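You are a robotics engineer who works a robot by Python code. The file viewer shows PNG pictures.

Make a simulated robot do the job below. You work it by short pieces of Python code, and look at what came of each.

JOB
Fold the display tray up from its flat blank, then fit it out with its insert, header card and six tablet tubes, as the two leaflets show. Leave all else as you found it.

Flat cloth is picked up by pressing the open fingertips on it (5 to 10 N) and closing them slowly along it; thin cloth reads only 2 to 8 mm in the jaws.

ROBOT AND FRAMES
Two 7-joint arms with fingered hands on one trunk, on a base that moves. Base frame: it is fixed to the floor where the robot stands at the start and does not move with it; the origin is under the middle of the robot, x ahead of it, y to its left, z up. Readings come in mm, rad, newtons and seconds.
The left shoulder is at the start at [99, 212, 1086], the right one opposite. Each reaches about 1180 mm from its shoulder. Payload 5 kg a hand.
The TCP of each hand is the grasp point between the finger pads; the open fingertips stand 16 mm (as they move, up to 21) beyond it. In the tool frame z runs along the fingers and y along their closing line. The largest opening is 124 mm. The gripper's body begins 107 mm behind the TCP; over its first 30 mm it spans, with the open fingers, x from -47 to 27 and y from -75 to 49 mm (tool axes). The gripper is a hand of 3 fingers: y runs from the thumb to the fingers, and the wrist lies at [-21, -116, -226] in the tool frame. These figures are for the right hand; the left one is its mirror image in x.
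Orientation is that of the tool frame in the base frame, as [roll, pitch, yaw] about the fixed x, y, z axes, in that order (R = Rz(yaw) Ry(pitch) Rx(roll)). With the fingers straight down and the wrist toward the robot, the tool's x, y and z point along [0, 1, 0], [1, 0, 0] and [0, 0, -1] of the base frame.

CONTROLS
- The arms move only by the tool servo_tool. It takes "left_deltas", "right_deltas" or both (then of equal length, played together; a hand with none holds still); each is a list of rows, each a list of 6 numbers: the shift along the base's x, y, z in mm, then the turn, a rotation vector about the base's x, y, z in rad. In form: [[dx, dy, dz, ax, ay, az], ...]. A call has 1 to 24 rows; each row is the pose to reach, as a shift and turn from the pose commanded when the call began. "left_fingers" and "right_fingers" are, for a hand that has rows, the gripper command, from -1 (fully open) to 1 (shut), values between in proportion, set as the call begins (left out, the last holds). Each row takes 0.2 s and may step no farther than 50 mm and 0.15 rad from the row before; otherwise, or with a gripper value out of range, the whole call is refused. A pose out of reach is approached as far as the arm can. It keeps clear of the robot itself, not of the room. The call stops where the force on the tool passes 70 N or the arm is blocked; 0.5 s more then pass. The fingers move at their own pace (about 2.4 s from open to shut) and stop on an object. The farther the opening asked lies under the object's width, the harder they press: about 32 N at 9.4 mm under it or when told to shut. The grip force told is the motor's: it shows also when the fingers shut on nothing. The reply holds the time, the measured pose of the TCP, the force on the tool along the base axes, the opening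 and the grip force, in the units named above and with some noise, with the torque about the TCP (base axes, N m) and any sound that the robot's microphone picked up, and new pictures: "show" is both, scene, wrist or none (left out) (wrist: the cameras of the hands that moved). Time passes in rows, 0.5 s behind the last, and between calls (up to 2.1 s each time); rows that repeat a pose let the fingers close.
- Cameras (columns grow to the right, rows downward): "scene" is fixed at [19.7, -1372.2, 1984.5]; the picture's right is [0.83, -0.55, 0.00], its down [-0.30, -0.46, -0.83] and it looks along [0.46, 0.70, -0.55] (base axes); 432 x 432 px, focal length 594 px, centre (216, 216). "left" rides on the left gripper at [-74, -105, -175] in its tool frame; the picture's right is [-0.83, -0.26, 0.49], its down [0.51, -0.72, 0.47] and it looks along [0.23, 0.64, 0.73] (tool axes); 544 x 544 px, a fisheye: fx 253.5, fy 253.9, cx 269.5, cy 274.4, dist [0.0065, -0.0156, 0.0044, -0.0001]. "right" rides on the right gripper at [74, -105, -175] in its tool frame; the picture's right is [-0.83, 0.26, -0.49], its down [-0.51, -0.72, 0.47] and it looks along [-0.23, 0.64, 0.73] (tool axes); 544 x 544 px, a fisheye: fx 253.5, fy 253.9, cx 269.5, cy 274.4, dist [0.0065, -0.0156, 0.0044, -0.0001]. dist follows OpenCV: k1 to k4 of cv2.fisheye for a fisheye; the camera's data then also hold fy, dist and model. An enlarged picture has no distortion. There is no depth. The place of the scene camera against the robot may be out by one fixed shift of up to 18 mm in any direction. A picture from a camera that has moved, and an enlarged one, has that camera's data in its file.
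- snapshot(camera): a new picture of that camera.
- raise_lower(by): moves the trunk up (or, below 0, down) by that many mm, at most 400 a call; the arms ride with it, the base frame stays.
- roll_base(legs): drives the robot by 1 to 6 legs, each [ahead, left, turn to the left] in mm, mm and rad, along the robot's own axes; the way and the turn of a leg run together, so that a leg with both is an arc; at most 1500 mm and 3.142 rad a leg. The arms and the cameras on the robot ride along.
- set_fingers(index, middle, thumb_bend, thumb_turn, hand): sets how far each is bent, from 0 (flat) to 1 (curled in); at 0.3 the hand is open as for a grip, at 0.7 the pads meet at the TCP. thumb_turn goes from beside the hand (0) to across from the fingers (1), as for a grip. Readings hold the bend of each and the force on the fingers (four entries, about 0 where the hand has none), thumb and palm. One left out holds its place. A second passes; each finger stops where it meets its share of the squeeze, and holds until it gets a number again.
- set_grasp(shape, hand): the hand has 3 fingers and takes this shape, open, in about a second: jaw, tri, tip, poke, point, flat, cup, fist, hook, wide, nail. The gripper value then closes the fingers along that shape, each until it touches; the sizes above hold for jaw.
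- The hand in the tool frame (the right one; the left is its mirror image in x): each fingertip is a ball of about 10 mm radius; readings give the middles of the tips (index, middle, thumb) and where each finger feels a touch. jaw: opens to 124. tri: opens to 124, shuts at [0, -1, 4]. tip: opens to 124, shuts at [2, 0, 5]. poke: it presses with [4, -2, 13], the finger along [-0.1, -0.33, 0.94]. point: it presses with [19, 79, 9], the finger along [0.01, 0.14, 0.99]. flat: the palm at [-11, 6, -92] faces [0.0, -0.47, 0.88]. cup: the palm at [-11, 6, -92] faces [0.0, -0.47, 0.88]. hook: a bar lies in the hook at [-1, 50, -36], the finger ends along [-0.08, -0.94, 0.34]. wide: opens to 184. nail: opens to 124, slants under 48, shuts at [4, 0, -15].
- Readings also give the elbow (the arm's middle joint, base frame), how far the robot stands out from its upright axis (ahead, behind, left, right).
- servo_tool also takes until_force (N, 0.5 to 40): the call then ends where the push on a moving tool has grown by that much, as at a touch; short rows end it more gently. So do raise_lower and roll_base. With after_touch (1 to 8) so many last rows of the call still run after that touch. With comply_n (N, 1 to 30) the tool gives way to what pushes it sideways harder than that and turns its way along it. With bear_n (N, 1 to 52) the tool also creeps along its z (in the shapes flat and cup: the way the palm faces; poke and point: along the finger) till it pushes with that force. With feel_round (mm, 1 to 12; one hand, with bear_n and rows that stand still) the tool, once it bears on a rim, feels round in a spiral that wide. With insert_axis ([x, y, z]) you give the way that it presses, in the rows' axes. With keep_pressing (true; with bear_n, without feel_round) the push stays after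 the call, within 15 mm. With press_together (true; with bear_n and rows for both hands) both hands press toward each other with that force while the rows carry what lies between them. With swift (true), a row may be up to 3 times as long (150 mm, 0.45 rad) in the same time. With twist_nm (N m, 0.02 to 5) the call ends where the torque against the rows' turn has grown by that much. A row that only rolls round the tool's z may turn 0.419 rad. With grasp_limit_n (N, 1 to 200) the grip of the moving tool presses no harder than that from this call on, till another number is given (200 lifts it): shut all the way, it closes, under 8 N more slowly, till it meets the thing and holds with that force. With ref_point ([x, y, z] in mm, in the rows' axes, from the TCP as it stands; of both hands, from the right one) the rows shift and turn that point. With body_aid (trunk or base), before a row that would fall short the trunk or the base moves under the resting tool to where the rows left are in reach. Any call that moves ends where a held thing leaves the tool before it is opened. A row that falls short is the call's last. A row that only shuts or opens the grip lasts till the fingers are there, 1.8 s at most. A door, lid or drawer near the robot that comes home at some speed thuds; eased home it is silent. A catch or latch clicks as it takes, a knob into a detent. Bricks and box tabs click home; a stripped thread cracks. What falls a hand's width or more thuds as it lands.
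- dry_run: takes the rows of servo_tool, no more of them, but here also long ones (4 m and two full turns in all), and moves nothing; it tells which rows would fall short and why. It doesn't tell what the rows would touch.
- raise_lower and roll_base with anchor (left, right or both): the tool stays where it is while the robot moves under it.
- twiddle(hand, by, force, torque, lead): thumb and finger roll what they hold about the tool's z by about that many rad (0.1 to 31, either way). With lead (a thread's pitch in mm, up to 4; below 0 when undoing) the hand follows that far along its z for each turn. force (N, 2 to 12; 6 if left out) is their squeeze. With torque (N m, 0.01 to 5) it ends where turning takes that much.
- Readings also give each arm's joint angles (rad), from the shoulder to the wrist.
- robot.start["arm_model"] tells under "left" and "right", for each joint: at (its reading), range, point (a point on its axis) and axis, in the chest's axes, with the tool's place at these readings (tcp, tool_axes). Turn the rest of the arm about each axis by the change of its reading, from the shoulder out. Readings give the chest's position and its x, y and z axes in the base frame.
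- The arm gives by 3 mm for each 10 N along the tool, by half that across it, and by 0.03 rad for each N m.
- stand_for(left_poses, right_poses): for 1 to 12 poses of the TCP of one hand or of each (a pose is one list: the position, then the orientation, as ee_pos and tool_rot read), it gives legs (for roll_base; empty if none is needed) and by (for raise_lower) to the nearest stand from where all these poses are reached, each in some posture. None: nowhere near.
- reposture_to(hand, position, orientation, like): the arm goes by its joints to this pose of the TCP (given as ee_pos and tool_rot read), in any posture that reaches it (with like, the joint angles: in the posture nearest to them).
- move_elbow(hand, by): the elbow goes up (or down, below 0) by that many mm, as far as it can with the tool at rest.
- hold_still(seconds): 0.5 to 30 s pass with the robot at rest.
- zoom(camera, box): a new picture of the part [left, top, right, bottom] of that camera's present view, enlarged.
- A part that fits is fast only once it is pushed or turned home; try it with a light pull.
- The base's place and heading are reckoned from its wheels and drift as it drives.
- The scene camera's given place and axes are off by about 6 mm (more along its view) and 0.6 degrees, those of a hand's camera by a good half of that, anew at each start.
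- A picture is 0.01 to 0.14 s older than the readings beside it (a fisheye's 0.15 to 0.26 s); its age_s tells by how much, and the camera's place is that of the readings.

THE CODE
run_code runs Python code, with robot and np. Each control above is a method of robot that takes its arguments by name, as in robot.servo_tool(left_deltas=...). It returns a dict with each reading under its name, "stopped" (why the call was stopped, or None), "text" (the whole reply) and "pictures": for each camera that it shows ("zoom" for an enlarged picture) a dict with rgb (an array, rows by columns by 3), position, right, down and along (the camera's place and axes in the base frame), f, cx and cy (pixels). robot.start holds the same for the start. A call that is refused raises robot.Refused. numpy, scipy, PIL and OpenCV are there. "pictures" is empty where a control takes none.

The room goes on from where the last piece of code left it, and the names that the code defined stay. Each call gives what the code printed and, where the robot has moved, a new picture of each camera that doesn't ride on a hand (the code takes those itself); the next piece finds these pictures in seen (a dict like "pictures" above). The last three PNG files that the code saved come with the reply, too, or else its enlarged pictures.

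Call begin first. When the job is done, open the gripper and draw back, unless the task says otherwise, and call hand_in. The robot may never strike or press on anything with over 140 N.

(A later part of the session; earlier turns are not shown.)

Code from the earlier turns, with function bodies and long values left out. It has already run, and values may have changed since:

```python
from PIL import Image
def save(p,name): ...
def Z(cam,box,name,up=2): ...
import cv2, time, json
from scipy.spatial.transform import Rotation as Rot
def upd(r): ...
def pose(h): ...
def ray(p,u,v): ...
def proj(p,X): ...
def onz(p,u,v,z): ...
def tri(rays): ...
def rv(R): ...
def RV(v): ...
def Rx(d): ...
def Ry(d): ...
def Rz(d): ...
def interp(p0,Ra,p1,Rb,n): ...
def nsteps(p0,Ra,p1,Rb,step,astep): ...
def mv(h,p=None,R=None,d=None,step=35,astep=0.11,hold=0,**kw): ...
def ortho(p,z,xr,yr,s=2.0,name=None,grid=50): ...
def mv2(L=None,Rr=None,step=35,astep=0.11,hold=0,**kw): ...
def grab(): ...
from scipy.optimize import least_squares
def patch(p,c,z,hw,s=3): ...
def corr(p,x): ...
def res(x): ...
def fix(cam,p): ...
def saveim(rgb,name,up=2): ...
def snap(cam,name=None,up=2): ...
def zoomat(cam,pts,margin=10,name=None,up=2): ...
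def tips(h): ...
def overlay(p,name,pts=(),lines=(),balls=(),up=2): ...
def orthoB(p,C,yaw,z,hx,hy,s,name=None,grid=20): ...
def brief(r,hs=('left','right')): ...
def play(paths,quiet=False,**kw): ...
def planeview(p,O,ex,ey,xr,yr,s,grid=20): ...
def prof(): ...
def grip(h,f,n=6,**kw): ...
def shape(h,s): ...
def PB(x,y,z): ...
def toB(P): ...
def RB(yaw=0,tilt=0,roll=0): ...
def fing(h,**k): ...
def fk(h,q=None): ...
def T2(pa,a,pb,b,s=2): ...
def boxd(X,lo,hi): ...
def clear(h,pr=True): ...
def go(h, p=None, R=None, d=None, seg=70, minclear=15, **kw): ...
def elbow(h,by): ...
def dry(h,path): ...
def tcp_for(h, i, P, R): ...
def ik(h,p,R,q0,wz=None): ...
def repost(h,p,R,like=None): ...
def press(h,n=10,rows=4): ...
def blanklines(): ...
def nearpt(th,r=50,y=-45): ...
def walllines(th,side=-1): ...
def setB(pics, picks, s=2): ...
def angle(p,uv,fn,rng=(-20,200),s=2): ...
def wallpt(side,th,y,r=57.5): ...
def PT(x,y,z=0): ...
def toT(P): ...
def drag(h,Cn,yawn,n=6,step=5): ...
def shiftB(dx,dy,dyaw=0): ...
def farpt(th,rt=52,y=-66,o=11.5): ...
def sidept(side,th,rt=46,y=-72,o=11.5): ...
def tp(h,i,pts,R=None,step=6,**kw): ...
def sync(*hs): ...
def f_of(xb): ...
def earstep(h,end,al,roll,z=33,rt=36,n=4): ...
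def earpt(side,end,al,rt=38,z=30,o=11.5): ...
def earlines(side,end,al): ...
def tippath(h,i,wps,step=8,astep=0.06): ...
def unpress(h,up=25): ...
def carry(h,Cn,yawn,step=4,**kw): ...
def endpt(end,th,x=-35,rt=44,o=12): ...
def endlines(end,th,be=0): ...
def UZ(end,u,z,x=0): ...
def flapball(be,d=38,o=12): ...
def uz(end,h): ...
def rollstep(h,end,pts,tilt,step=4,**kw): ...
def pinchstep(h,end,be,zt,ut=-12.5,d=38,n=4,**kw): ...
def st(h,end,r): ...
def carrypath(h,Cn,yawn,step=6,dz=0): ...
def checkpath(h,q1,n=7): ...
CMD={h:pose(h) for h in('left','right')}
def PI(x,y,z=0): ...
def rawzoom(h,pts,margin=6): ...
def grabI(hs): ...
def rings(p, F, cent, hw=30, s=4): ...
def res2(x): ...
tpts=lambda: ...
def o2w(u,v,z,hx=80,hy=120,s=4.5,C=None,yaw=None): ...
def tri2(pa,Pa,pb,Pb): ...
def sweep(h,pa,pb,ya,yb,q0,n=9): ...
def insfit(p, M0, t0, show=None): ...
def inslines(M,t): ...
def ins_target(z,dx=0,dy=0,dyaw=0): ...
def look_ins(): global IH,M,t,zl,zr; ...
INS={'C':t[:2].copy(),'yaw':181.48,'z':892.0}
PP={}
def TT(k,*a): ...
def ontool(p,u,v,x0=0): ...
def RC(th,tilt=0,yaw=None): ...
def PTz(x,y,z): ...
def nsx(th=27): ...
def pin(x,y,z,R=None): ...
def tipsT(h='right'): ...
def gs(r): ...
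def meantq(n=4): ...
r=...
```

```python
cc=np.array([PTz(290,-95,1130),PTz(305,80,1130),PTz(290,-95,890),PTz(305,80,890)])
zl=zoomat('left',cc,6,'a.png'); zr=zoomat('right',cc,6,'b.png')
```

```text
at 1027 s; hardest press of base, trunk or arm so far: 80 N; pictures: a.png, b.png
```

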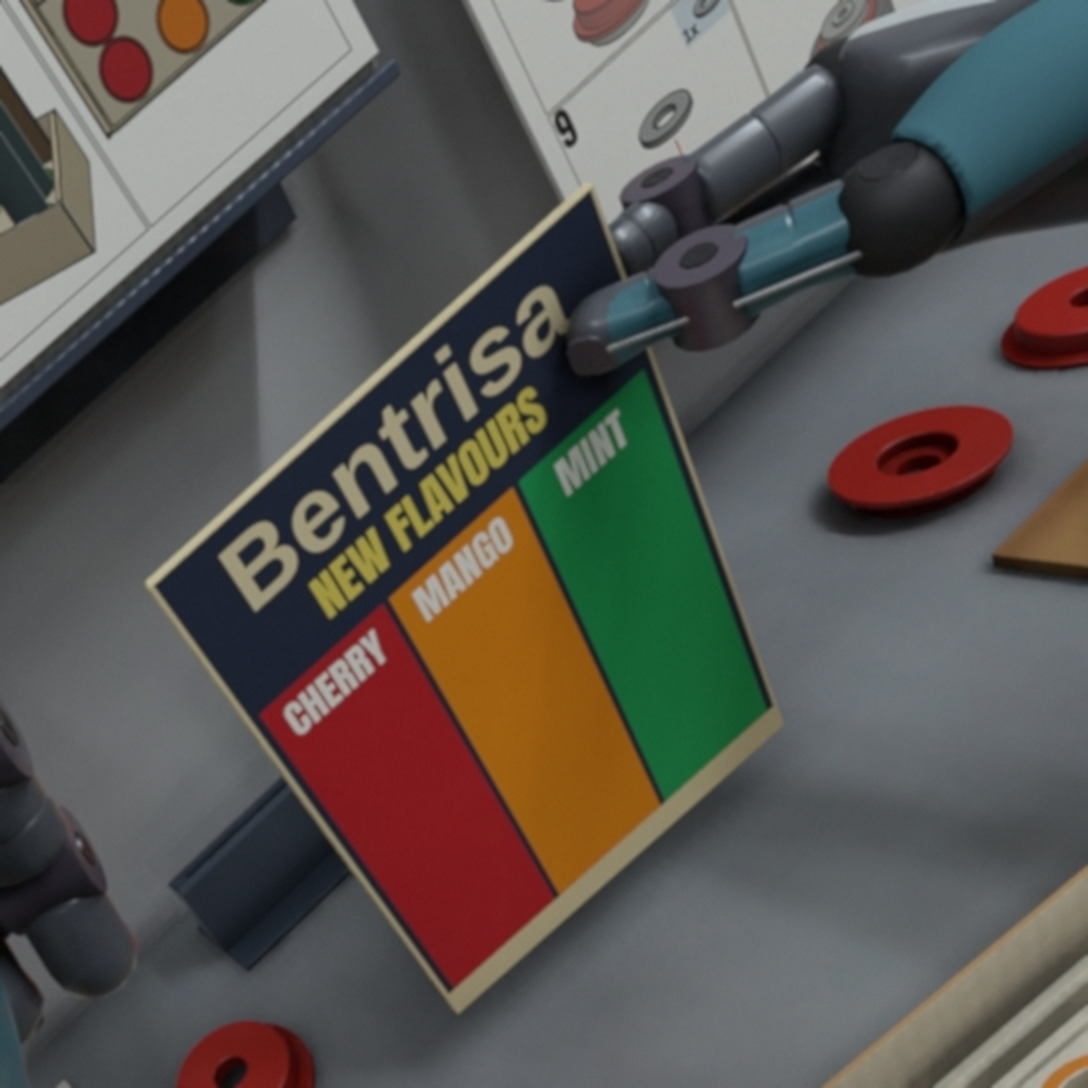

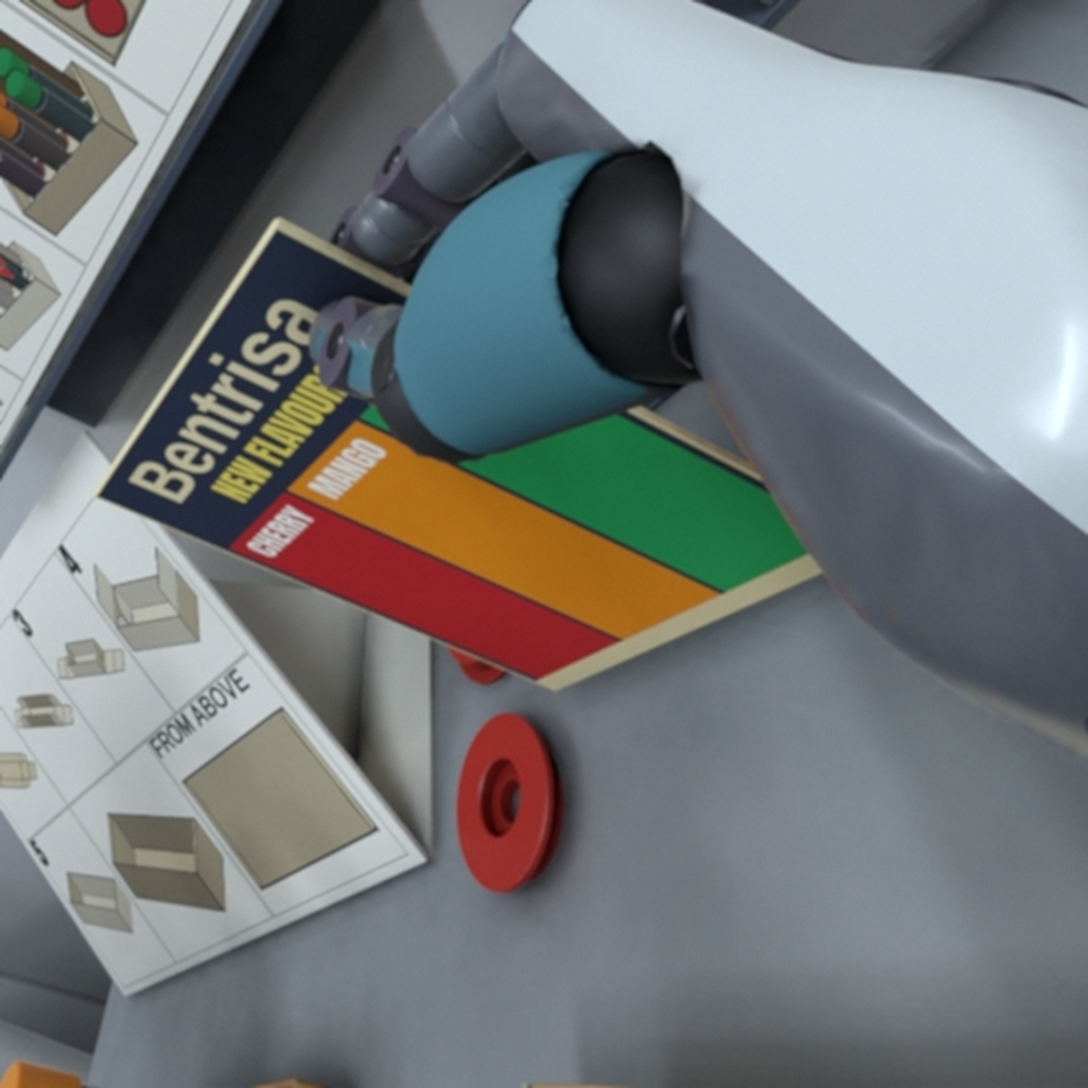

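```python
obs={'TL':((149,586),(99,494)),'TR':((593,186),(275,221)),'BL':((459,1013),(556,690)),'pBL':((451,991),(537,680)),'red':((260,715),(233,548)),'roT':((386,600),(289,493)),'ogT':((517,483),(360,419)),'roB':((557,896),(620,638)),'ogB':((662,802),(723,592))}
Q={}
for k,(a_,b_) in obs.items():
    X,e=tri([ray(zl,a_[0]/2,a_[1]/2),ray(zr,b_[0]/2,b_[1]/2)]); Q[k]=X; print(k,X.round(1),np.round(e[0],1))
A=np.array(list(Q.values())); c0=A.mean(0); n=np.linalg.svd(A-c0)[2][2]; n*=np.sign(n[0])
ez=(Q['roT']-Q['roB'])+(Q['ogT']-Q['ogB']); ez-=n*(ez@n); ez/=np.linalg.norm(ez); ey=np.cross(ez,n); MC=np.stack([n,ey,ez],1)
o,d=ray(zl,782/2,724/2); Q['BR']=o+d*((c0-o)@n)/(d@n)
tc=(Q['BL']+Q['BR'])/2
for k in Q: print(k,((Q[k]-tc)@MC).round(1))
print('rpy',Rot.from_matrix(MC).as_euler('xyz',degrees=True),tc)
```

```text
TL [ 822.9 -228.2 1120.6] 0.0
TR [ 824.7 -395.9 1128.2] 1.2
BL [ 820.3 -236.8  894.5] 0.8
pBL [ 820.1 -238.8  907.3] 0.5
red [ 821.5 -234.8 1062.3] 0.1
roT [ 821.8 -287.5 1064.8] 0.4
ogT [ 822.7 -341.5 1067.2] 0.1
roB [ 821.6 -293.5  909.8] 0.9
ogB [ 822.3 -347.3  911.7] 0.4
TL [  0.7  84.1 226. ]
TR [  0.2 -83.8 227.2]
BL [ 0.  84.  -0.3]
pBL [-0.3 81.6 12.5]
red [ -0.2  79.7 167.5]
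roT [ -0.6  27.  168. ]
ogT [ -0.5 -27.1 168.4]
roB [ 0.3 26.9 12.8]
ogB [  0.3 -27.   12.7]
BR [ -0.  -84.    0.3]
rpy [-2.16  0.49  0.77] [ 821.49 -320.79  897.94]
at 1027 s; hardest press of base, trunk or arm so far: 80 N; pictures: none, as the robot has not moved
```

```python
def rect_card(p,M,t,s=4):
    ys=np.arange(95,-95,-1/s); zs=np.arange(238,-12,-1/s); Z_,Y_=np.meshgrid(zs,ys,indexing='ij')
    P=np.stack([np.zeros(Y_.size),Y_.ravel(),Z_.ravel()],1)@M.T+t
    uv=proj(p,P).reshape(Y_.shape+(2,)).astype(np.float32)
    return cv2.remap(np.asarray(p['rgb']).astype(np.uint8),uv[...,0]-0.5,uv[...,1]-0.5,cv2.INTER_CUBIC)
TPL=rect_card(zl,MC,tc); Image.fromarray(TPL).save('a.png')
FEAT=[(27,13,7),(-27,13,7),(76,14,6),(-76,14,6),(75,165,7),(27,165,9),(-27,165,9),(-74,165,7),(60,200,12),(20,200,12),(-15,195,12),(55,158,9),(0,158,9)]
def cardrays(p,M,t,sr=9,s=4):
    im=rect_card(p,M,t); out=[]
    for y,z,hw in FEAT:
        u=int(round((95-y)*s)); v=int(round((238-z)*s)); h=hw*s; m=sr*s
        u0=max(0,u-h-m); v0=max(0,v-h-m)
        T_=TPL[v-h:v+h,u-h:u+h].astype(np.float32); W=im[v0:v+h+m,u0:u+h+m].astype(np.float32)
        res=cv2.matchTemplate(W,T_,cv2.TM_CCOEFF_NORMED); _,mx,_,(a,b)=cv2.minMaxLoc(res)
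        if mx<0.85 or a in(0,res.shape[1]-1) or b in (0,res.shape[0]-1): continue
        da=(res[b,a-1]-res[b,a+1])/(2*(res[b,a-1]-2*res[b,a]+res[b,a+1])-1e-9); db=(res[b-1,a]-res[b+1,a])/(2*(res[b-1,a]-2*res[b,a]+res[b+1,a])-1e-9)
        dy=-(u0+a+da+h-u)/s; dz=-(v0+b+db+h-v)/s
        X=t+M@[0,y+dy,z+dz]; o=np.array(p['position'],float); d=X-o
        out.append((np.array([0,y,z]),o,d/np.linalg.norm(d)))
    return out
def fitrays(R_,M,t):
    def f(v):
        M1=RV(v[3:])@M; t1=t+v[:3]
        return np.concatenate([np.cross(t1+M1@x-o,d) for x,o,d in R_])
    so=least_squares(f,np.zeros(6),loss='soft_l1',f_scale=0.4); return RV(so.x[3:])@M,t+so.x[:3],np.sqrt(np.mean(so.fun**2)*3)
def cardfit(p,M,t):
    for it in range(3):
        R_=cardrays(p,M,t); M,t,e=fitrays(R_,M,t)
    print('card n',len(R_),'e',round(e,2),t.round(1),Rot.from_matrix(M).as_euler('xyz',degrees=True).round(2)); return M,t,R_
Mr,tr,_=cardfit(zr,MC,tc); _=cardfit(zl,MC,tc)
ph,Rh=pose('right'); CH=(Rh.T@MC,Rh.T@(tc-ph))
def slotframe():
    return Rz(INS['yaw']-180),PI(-55.7+1.4,0,0)
def card_target(z,dx=0,dy=0,rot=(0,0,0)):
    Ms,ts=slotframe(); Mt=Ms@Rot.from_euler('xyz',rot,degrees=True).as_matrix(); tt=ts+Ms@[dx,dy,z]
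    Rh=Mt@CH[0].T; return tt-Rh@CH[1],Rh
print(card_target(45),CMD['right'][0])
p1,R1=card_target(45)
r=mv('right',[CMD['right'][0][0]-15,CMD['right'][0][1],p1[2]],R1,step=12,astep=0.02)
r=mv('right',p1,R1,step=15,hold=1); clear('right')
```

```text
card n 11 e 0.13 [ 822.  -320.2  899. ] [-2.11  0.18  0.89]
card n 13 e 0.01 [ 821.5 -320.8  897.9] [-2.16  0.49  0.77]
(array([ 674.85, -401.91, 1126.75]), array([[-0.  ,  0.98,  0.21],
       [-0.07, -0.21,  0.98],
       [ 1.  , -0.01,  0.07]])) [ 812.12 -378.62 1090.14]
R p [ 795.9 -378.7 1125.8] F [0.3 0.4 0.1] w 4.7 ff [7.9, 1.6, 0.1, 0.0, 9.4, 0.1] err [-1.2 -0.1 -0.9] 0.2
  > right_touch: [[8.0, 15.9, 5.8], [-18.2, 16.1, 3.8], [3.8, 13.5, 0.3]]
R p [ 674.5 -402.9 1127.5] F [-0.6  0.1 -0.4] w 4.7 ff [7.8, 1.7, 0.1, 0.0, 9.4, 0.1] err [-0.3 -1.   0.8] 0.2
  > right_touch: [[7.8, 15.0, 5.4], [-18.0, 16.0, 3.9], [4.2, 13.8, 1.5]]
right clear axles 105 elbow [310.6, -923.2, 1310.3] q [ 1.83  1.01 -2.12  2.04  1.95  0.66  1.04]
at 1031 s; hardest press of base, trunk or arm so far: 80 N; pictures: scene, a.png
```

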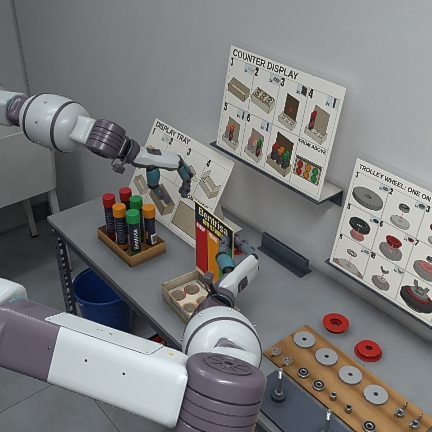

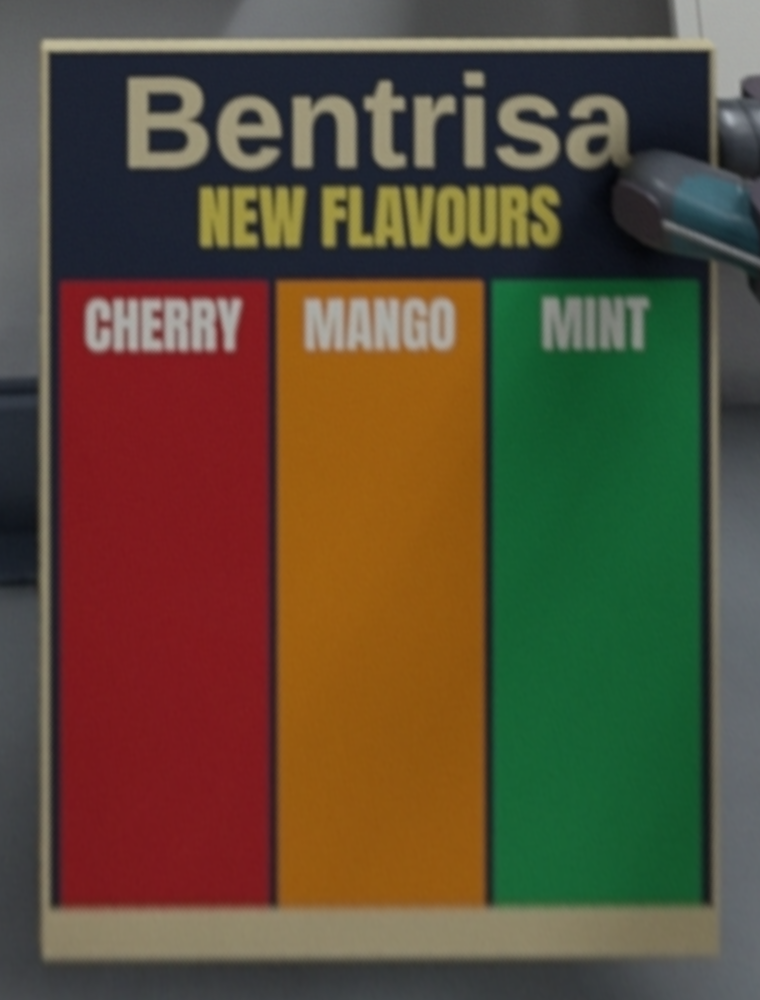

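```python
def look_card(save=True):
    global zl,zr,CH,REL
    ph,Rh=pose('right'); Mc=Rh@CH[0]; tc_=ph+Rh@CH[1]
    MI,tI=Rz(INS['yaw']),PI(0,0,0)
    P=np.array([tc_+Mc@[0,y,z] for y in(-84,84) for z in(0,227)]+[a for a,b in inslines(MI,tI)])
    zl=zoomat('left',P,4); zr=zoomat('right',P,4); RR=[]; out={}
    for nm,p in(('l',zl),('r',zr)):
        Mi,ti=insfit(p,MI,tI); M_,t_,R_=cardfit(p,Mc,tc_)
        Ms=Mi@Rz(180); ts=ti+Mi@[-55.7+1.4,0,0]
        RR+=[(x,Ms.T@(o-ts),Ms.T@d) for x,o,d in R_]; out[nm]=(Ms,ts,M_,t_,Mi,ti)
        print(' rel',nm,(Ms.T@(t_-ts)).round(1),Rot.from_matrix(Ms.T@M_).as_euler('xyz',degrees=True).round(2))
    Ms,ts,M_,t_,Mi,ti=out['r']
    Mrel,trel,e=fitrays(RR,Ms.T@M_,Ms.T@(t_-ts)); REL=(Mrel,trel)
    print('REL',trel.round(1),Rot.from_matrix(Mrel).as_euler('xyz',degrees=True).round(2),'e',round(e,2),'corners',(trel+Mrel@[0,84,0]).round(1),(trel+Mrel@[0,-84,0]).round(1))
    CH=(Rh.T@M_,Rh.T@(t_-ph))
    return out
out=look_card()
Ms,ts=slotframe()
zoomat('left',np.array([ts+Ms@[0,90,0],ts+Ms@[0,-90,0],ts+Ms@[0,90,50]]),8,'a.png'); zoomat('right',np.array([ts+Ms@[0,90,0],ts+Ms@[0,-90,0],ts+Ms@[0,90,50]]),8,'b.png');
```

```text
n [0, 72, 0, 2, 137, 0] r 21.58 t [ 634.1 -338.9  898.2] rpy [  -7.3     5.55 -177.39]
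card n 11 e 1.04 [ 686.8 -339.4  936.4] [-0.21  0.02  1.19]
 rel l [ 1.7  1.2 33.1] [-7.68  5.34 -2.12]
n [5, 188, 60, 76, 335, 152] r 20.17 t [ 631.1 -337.7  894.2] rpy [   0.1     0.29 -178.64]
card n 11 e 0.41 [ 684.5 -336.4  938.6] [-0.03 -0.38  1.38]
 rel r [-0.7 -0.  44.1] [ 0.06 -0.09  0.03]
REL [ 1.   5.6 36.5] [-7.23  4.85 -1.32] e 5.1 corners [ 2. 89. 26.] [ -0.  -77.7  47. ]
at 1031 s; hardest press of base, trunk or arm so far: 80 N; pictures: a.png, b.png
```

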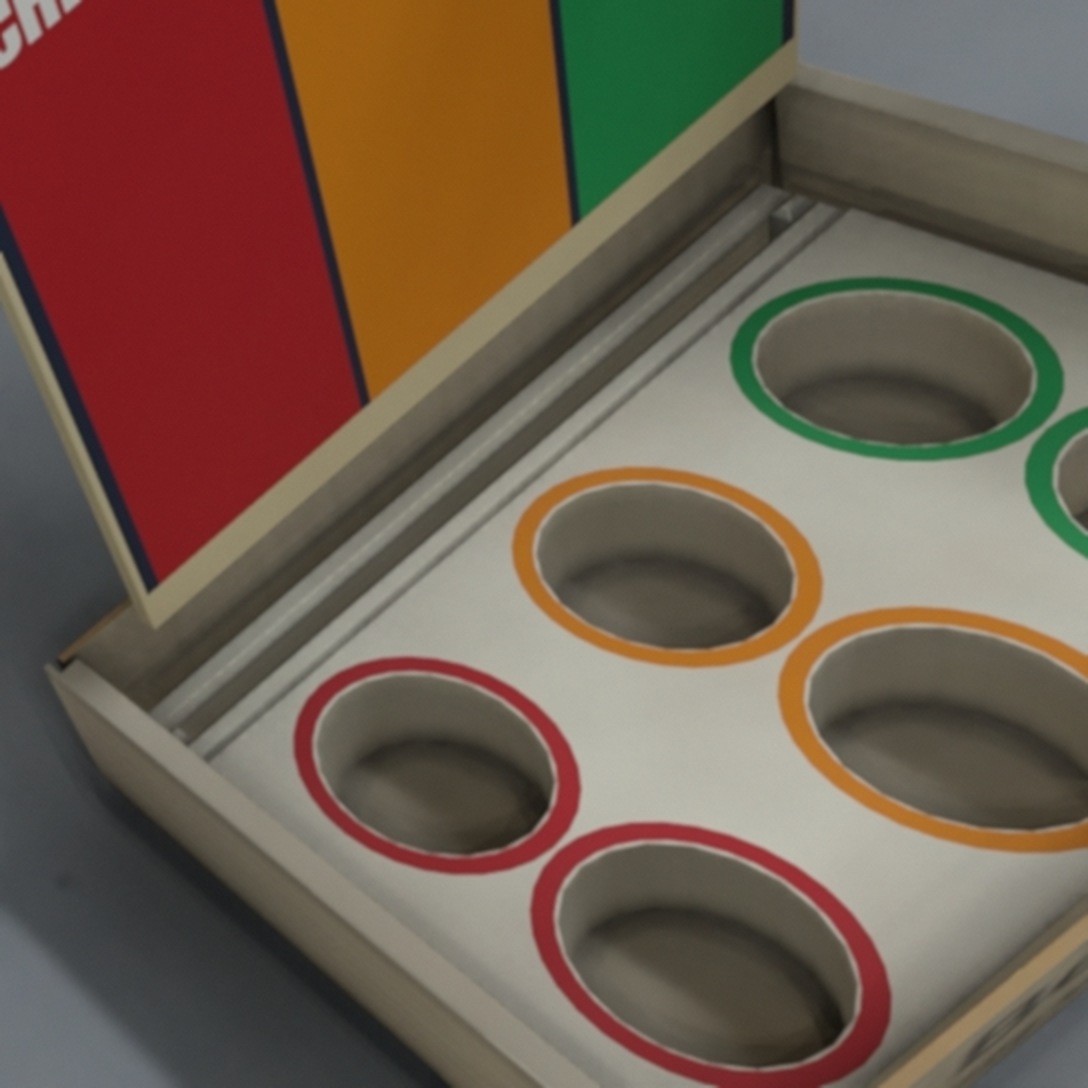

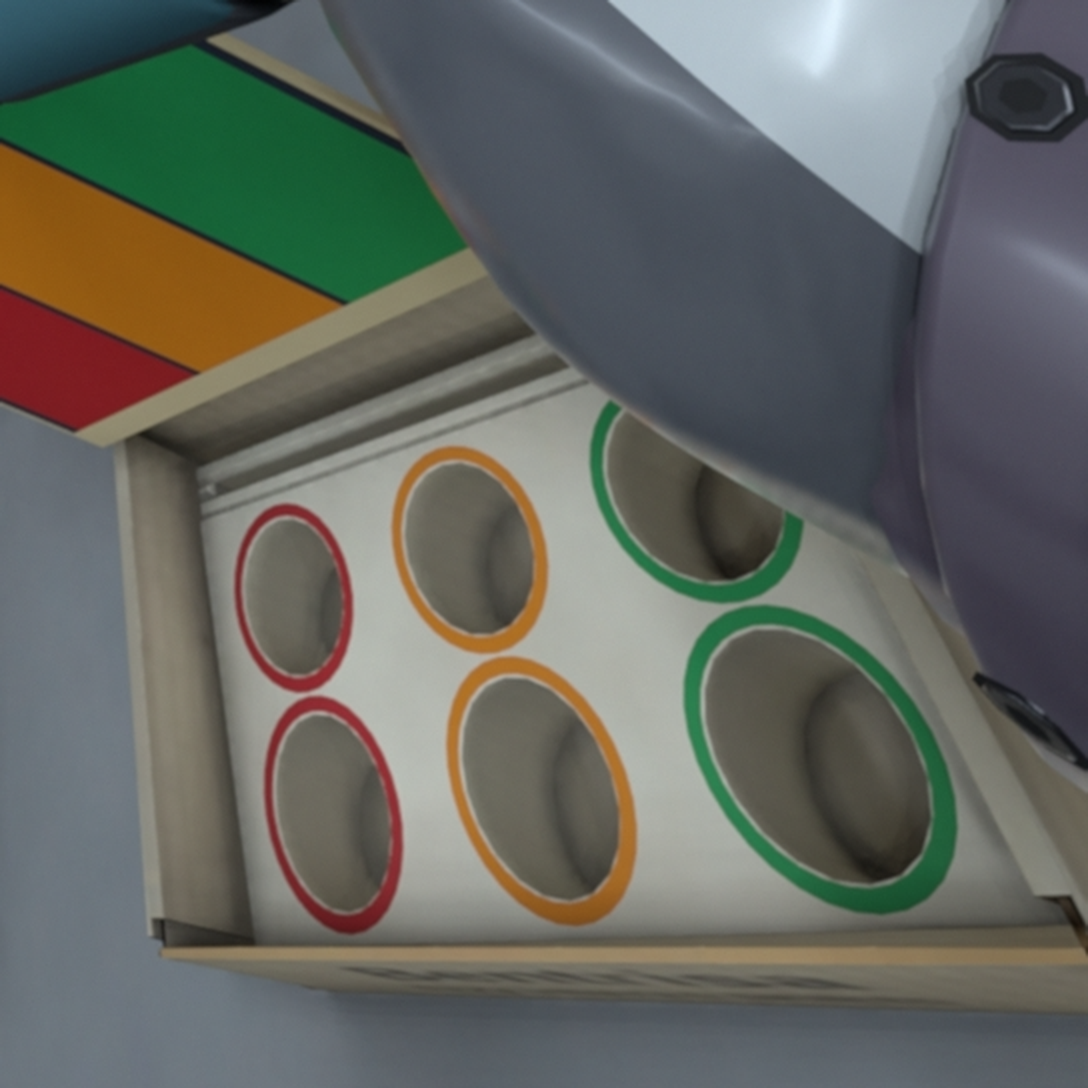

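```python
def look_foot(show=True):
    global zl,zr,REL
    ph,Rh=pose('right'); Mc=Rh@CH[0]; tc_=ph+Rh@CH[1]
    MI,tI=Rz(INS['yaw']),PI(0,0,0)
    P=np.array([tc_+Mc@[0,y,z] for y in(-86,86) for z in(0,28)]+[PI(x,y,0) for x in(-64,47) for y in(-88,88)])
    zl=zoomat('left',P,2); zr=zoomat('right',P,2); RR=[]
    for nm,p in(('l',zl),('r',zr)):
        Mi,ti=insfit(p,MI,tI)
        Ms=Mi@Rz(180); ts=ti+Mi@[-55.7+1.4,0,0]
        R_=[(x,Ms.T@(o-ts),Ms.T@d) for x,o,d in cardrays(p,Mc,tc_) if x[2]<20]; RR+=R_; print(nm,[int(x[1]) for x,o,d in R_])
    M0=Ms.T@Mc; t0=Ms.T@(tc_-ts)
    def f(v):
        M1=RV(v[3:])@M0; t1=t0+v[:3]
        return np.concatenate([np.cross(t1+M1@x-o,d) for x,o,d in RR]+[v[4:5]*300,v[3:4]*10,v[5:6]*10])
    so=least_squares(f,np.zeros(6)); Mrel=RV(so.x[3:])@M0; trel=t0+so.x[:3]; REL=(Mrel,trel)
    print('REL',trel.round(1),Rot.from_matrix(Mrel).as_euler('xyz',degrees=True).round(2),'e',np.abs(so.fun).max().round(2),'corners',(trel+Mrel@[0,84,0]).round(1),(trel+Mrel@[0,-84,0]).round(1))
    if show: saveim(zl['rgb'],'a.png',2); saveim(zr['rgb'],'b.png',2)
r=mv('right',d=[0,0,-30],step=5,until_force=1.5,hold=1)
look_foot()
```

```text
R p [ 674.4 -401.2 1097.3] F [ 0.7 -0.6  0.6] w 4.7 ff [7.8, 1.7, 0.1, 0.0, 9.4, 0.1] err [-0.4  0.7  0.6] 0.2
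  > right_touch: [[8.2, 15.4, 5.6], [-18.3, 15.4, 4.5], [4.1, 13.9, 0.8]]
n [120, 462, 27, 265, 550, 71] r 20.11 t [ 631.4 -338.3  894.3] rpy [  -0.12    0.22 -178.39]
l [27, -27, 76, -76]
n [433, 751, 376, 544, 770, 647] r 20.37 t [ 631.7 -335.7  894.1] rpy [   0.18    0.07 -178.71]
r [27, -27, 76]
REL [-1.   0.2 14.3] [ 0.54 -0.33  0.37] e 0.34 corners [-1.5 84.2 15.1] [ -0.4 -83.8  13.5]
at 1033 s; hardest press of base, trunk or arm so far: 80 N; pictures: scene, a.png, b.png
```

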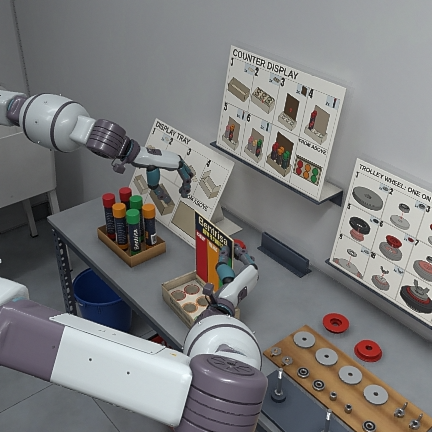

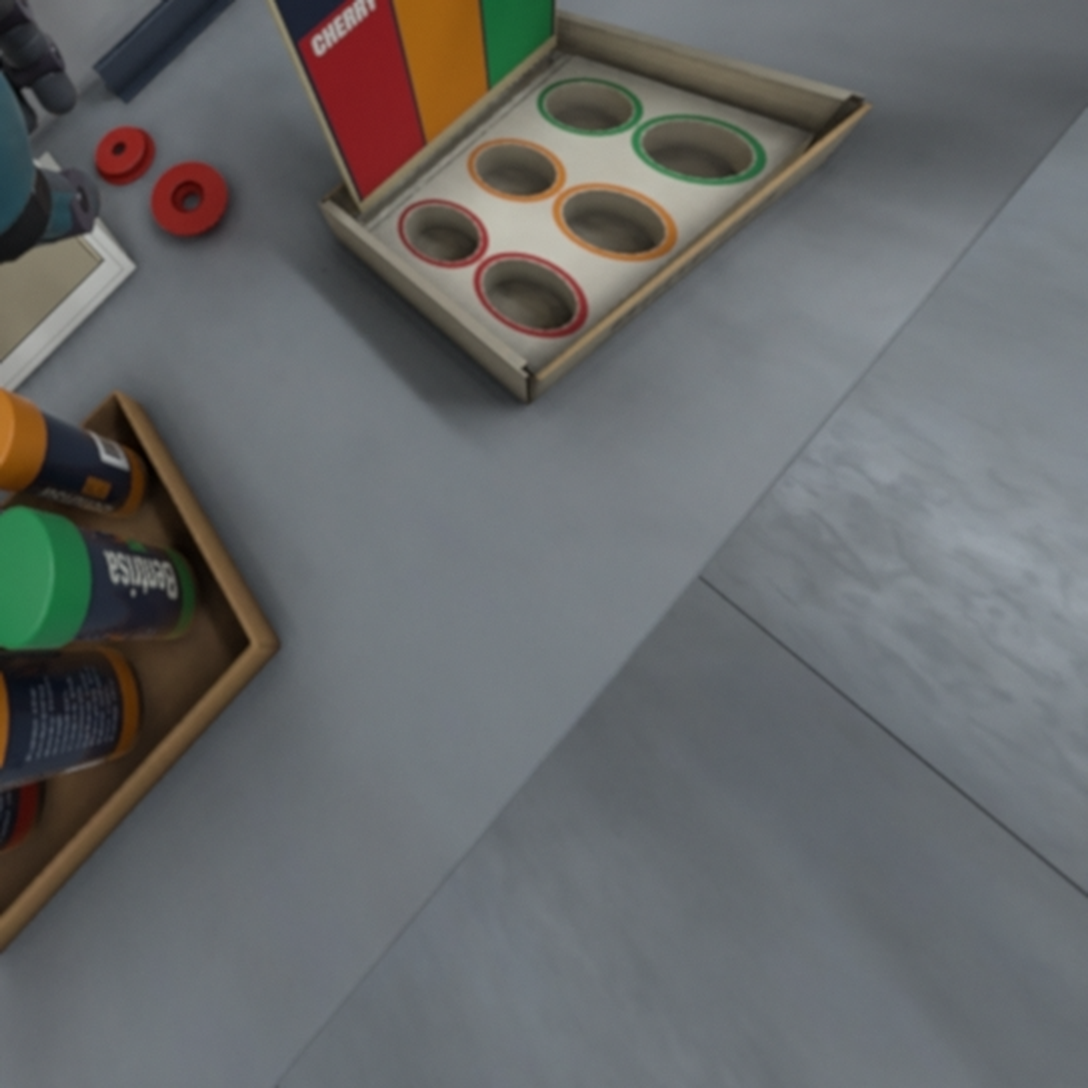

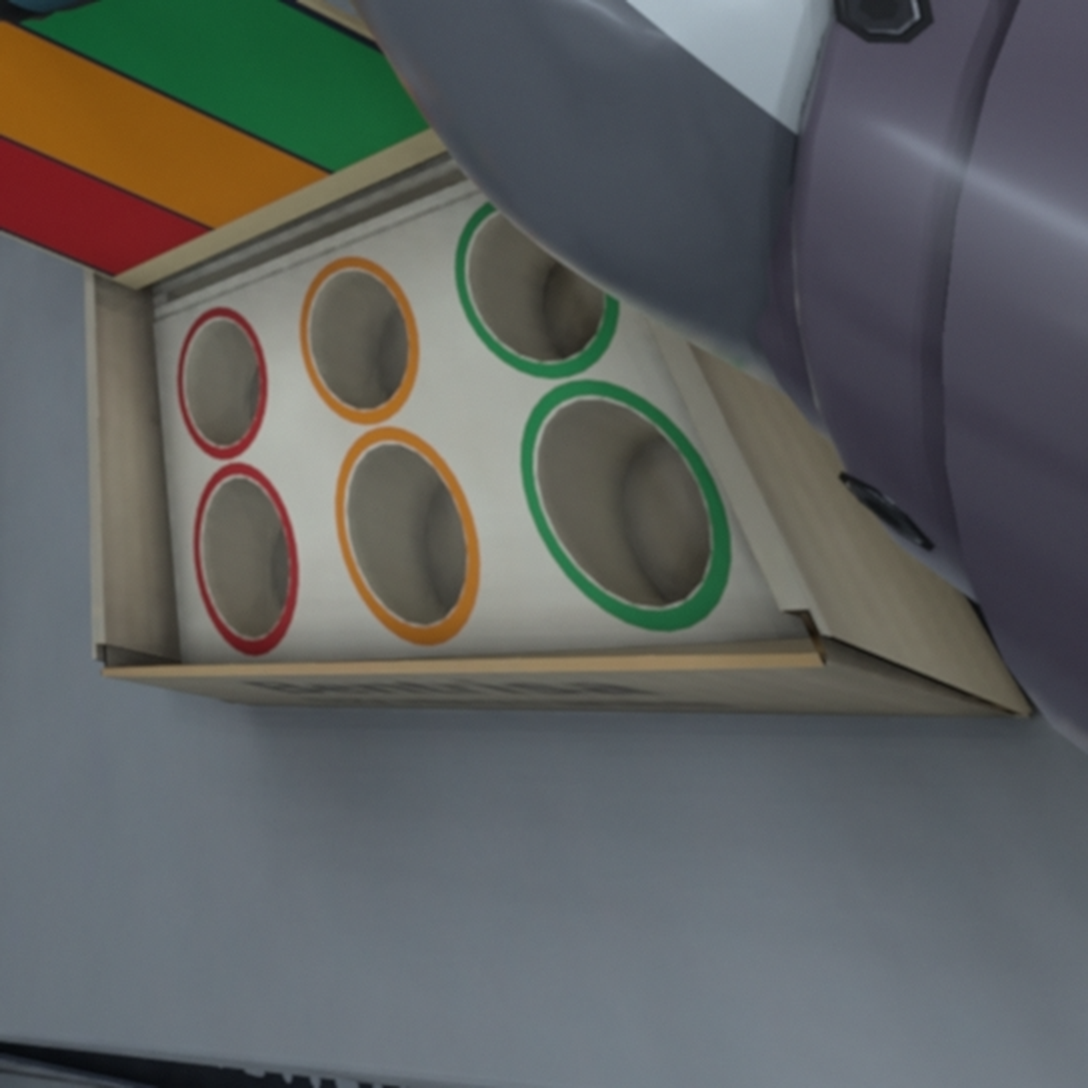

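```python
def cardmove(dt,drot=(0,0,0),**kw):
    # move the card's foot centre by dt (slot frame) and turn about it
    Ms,ts=slotframe(); p0,Ra=CMD['right']; foot=p0+Ra@CH[1]
    Q_=Ms@Rot.from_euler('xyz',drot,degrees=True).as_matrix()@Ms.T
    return mv('right',foot+Ms@np.array(dt,float)+Q_@(p0-foot),Q_@Ra,**kw)
r=cardmove([0.8,0,-12],(-0.3,0,-0.3),step=3,until_force=1.5,hold=1)
look_foot(False); Ms,ts=slotframe()
zoomat('left',np.array([ts+Ms@[0,90,0],ts+Ms@[0,-90,0],ts+Ms@[0,90,20]]),4,'a.png'); zoomat('right',np.array([ts+Ms@[0,90,0],ts+Ms@[0,-30,0],ts+Ms@[0,90,20]]),4,'b.png');
```

```text
R p [ 675.4 -400.2 1085.1] F [-0.8 -0.5 -0.7] w 4.7 ff [7.8, 1.7, 0.1, 0.1, 9.3, 0.0] err [0.1 0.6 0. ] 0.3
  > right_touch: [[8.2, 14.5, 5.9], [-17.8, 16.2, 3.8], [3.3, 14.0, 1.0]]
n [137, 495, 25, 269, 591, 74] r 20.11 t [ 631.4 -338.2  894. ] rpy [  -0.33   -0.15 -178.38]
l [27, -27, 76, -76]
n [469, 768, 418, 567, 777, 665] r 20.38 t [ 632.4 -337.6  893.2] rpy [   0.18    0.12 -178.74]
r [27, -27, 76]
REL [-0.3 -1.5  3. ] [-0.19 -0.03 -0.24] e 0.43 corners [ 0.1 82.5  2.7] [ -0.6 -85.5   3.3]
at 1034 s; hardest press of base, trunk or arm so far: 80 N; pictures: scene, a.png, b.png
```

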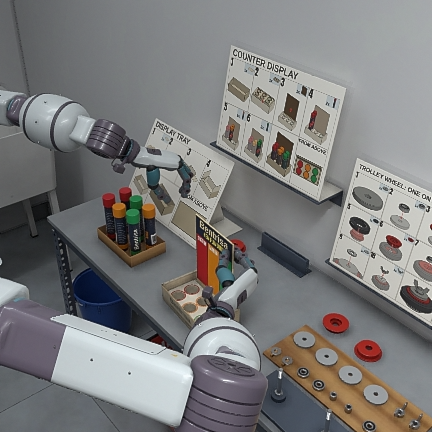

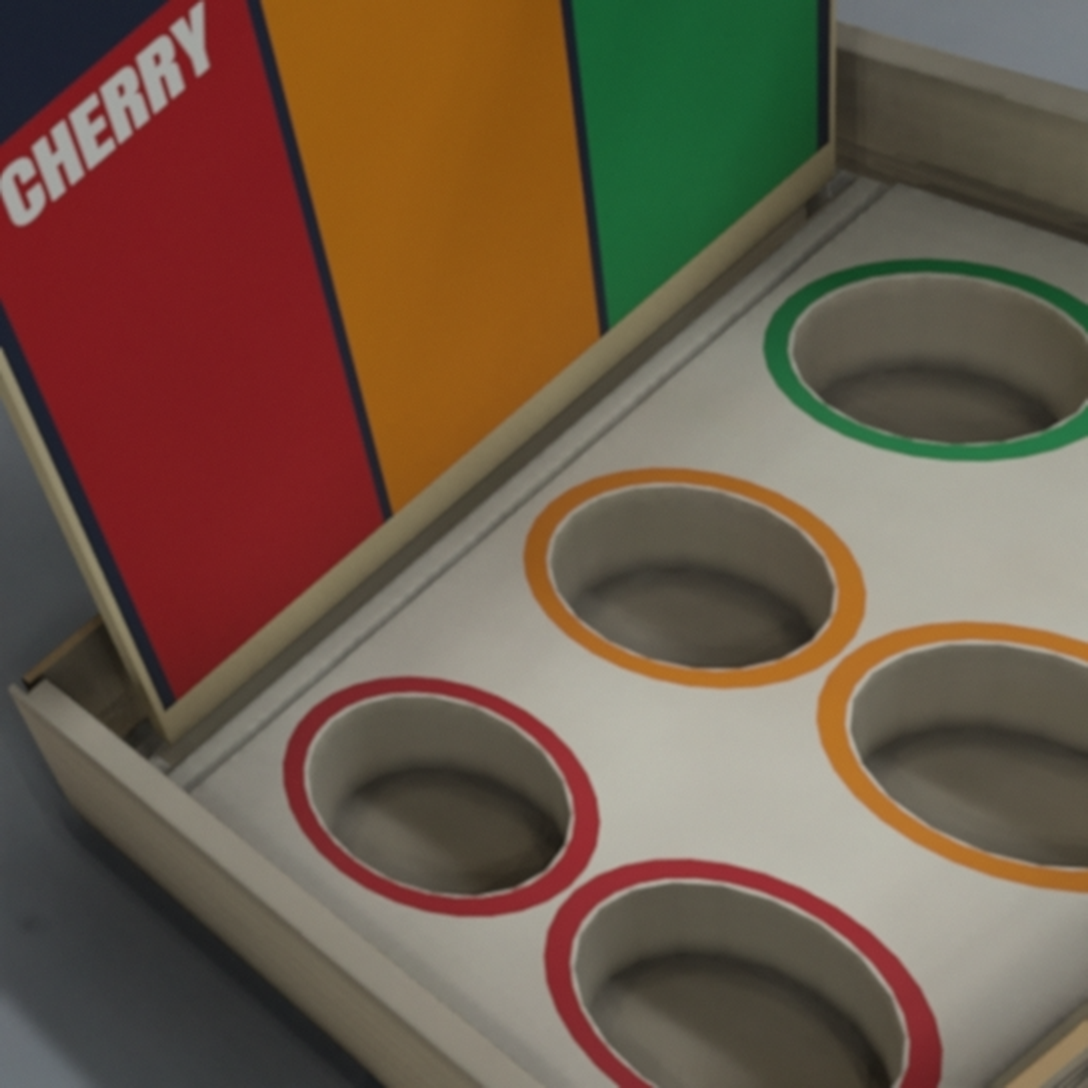

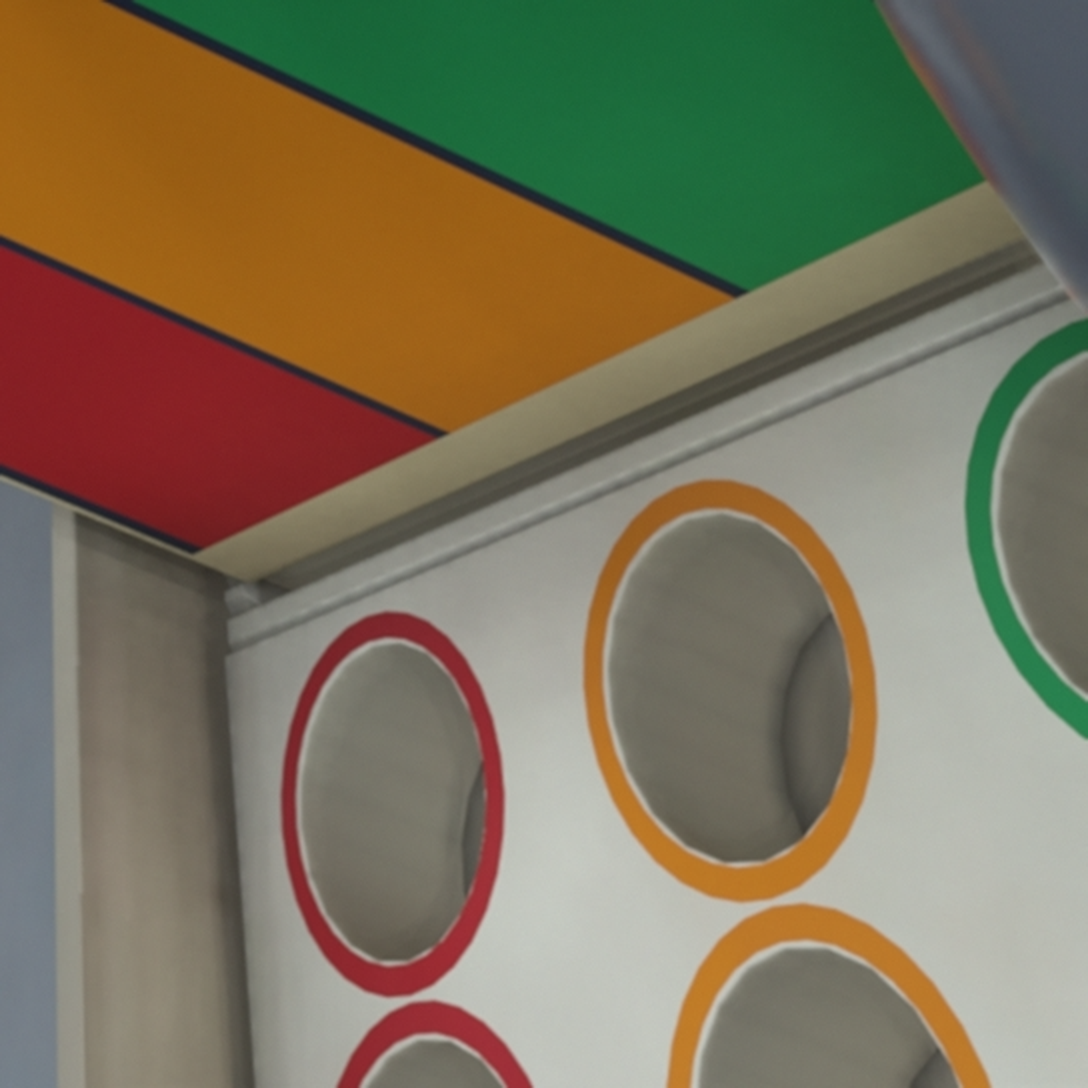

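```python
r=cardmove([0.2,1.4,-1],step=1,hold=1)
r=cardmove([0,0,-9],step=1.5,until_force=2,hold=2); gs(r)
look_foot(False)
zoomat('left',np.array([ts+Ms@[0,90,0],ts+Ms@[0,-90,0],ts+Ms@[0,90,20]]),4,'a.png'); zoomat('right',np.array([ts+Ms@[0,90,0],ts+Ms@[0,-30,0],ts+Ms@[0,90,20]]),4,'b.png');
```

```text
R p [ 675.1 -399.4 1083.8] F [-0.6 -1.1  0.1] w 4.7 ff [7.7, 1.5, 0.0, 0.1, 9.3, 0.0] err [-0.3  0.  -0.3] 0.3
  > right_touch: [[8.5, 15.1, 6.0], [-17.6, 16.2, 4.5], [4.4, 13.5, 1.3]]
R p [ 676.5 -397.8 1075. ] F [ 0.7 -0.4 -1.2] w 4.7 ff [7.8, 1.6, 0.0, 0.0, 9.3, 0.1] err [ 1.1  1.6 -0.1] 0.3
  > left_mean force: [-0.05, -0.35, -0.21]
  > right_mean force: [0.12, 0.39, -0.13]
  > right_touch: [[7.5, 15.2, 6.4], [-17.8, 16.0, 4.5], [3.7, 14.0, 0.8]]
[[161.3, -70.0, 1083.1], [162.4, -70.3, 1056.9], [142.4, -73.1, 1078.6]] [[23.7, -0.9, 8.0], [24.5, -3.0, -18.2], [4.6, -3.3, 3.8]] [0.58, 0.6, 0.73, 1.0] [7.8, 1.6, 0.0, 0.0, 9.3, 0.1] 9.4 [[7.5, 15.2, 6.4], [-17.8, 16.0, 4.5], [3.7, 14.0, 0.8]] [0.12, 0.39, -0.13] [0.01, -0.02, -0.04]
n [138, 504, 22, 286, 582, 78] r 20.13 t [ 631.3 -338.3  894.1] rpy [  -0.18   -0.08 -178.41]
l [27, -27, 76, -76]
n [515, 789, 452, 600, 790, 684] r 20.38 t [ 631.3 -336.5  893.6] rpy [   0.1     0.05 -178.66]
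r [27, -27, 76]
REL [-0.5  0.7 -7.5] [-0.28 -0.11 -0.17] e 0.48 corners [-0.2 84.7 -7.9] [ -0.7 -83.3  -7.1]
at 1036 s; hardest press of base, trunk or arm so far: 80 N; pictures: scene, a.png, b.png
```

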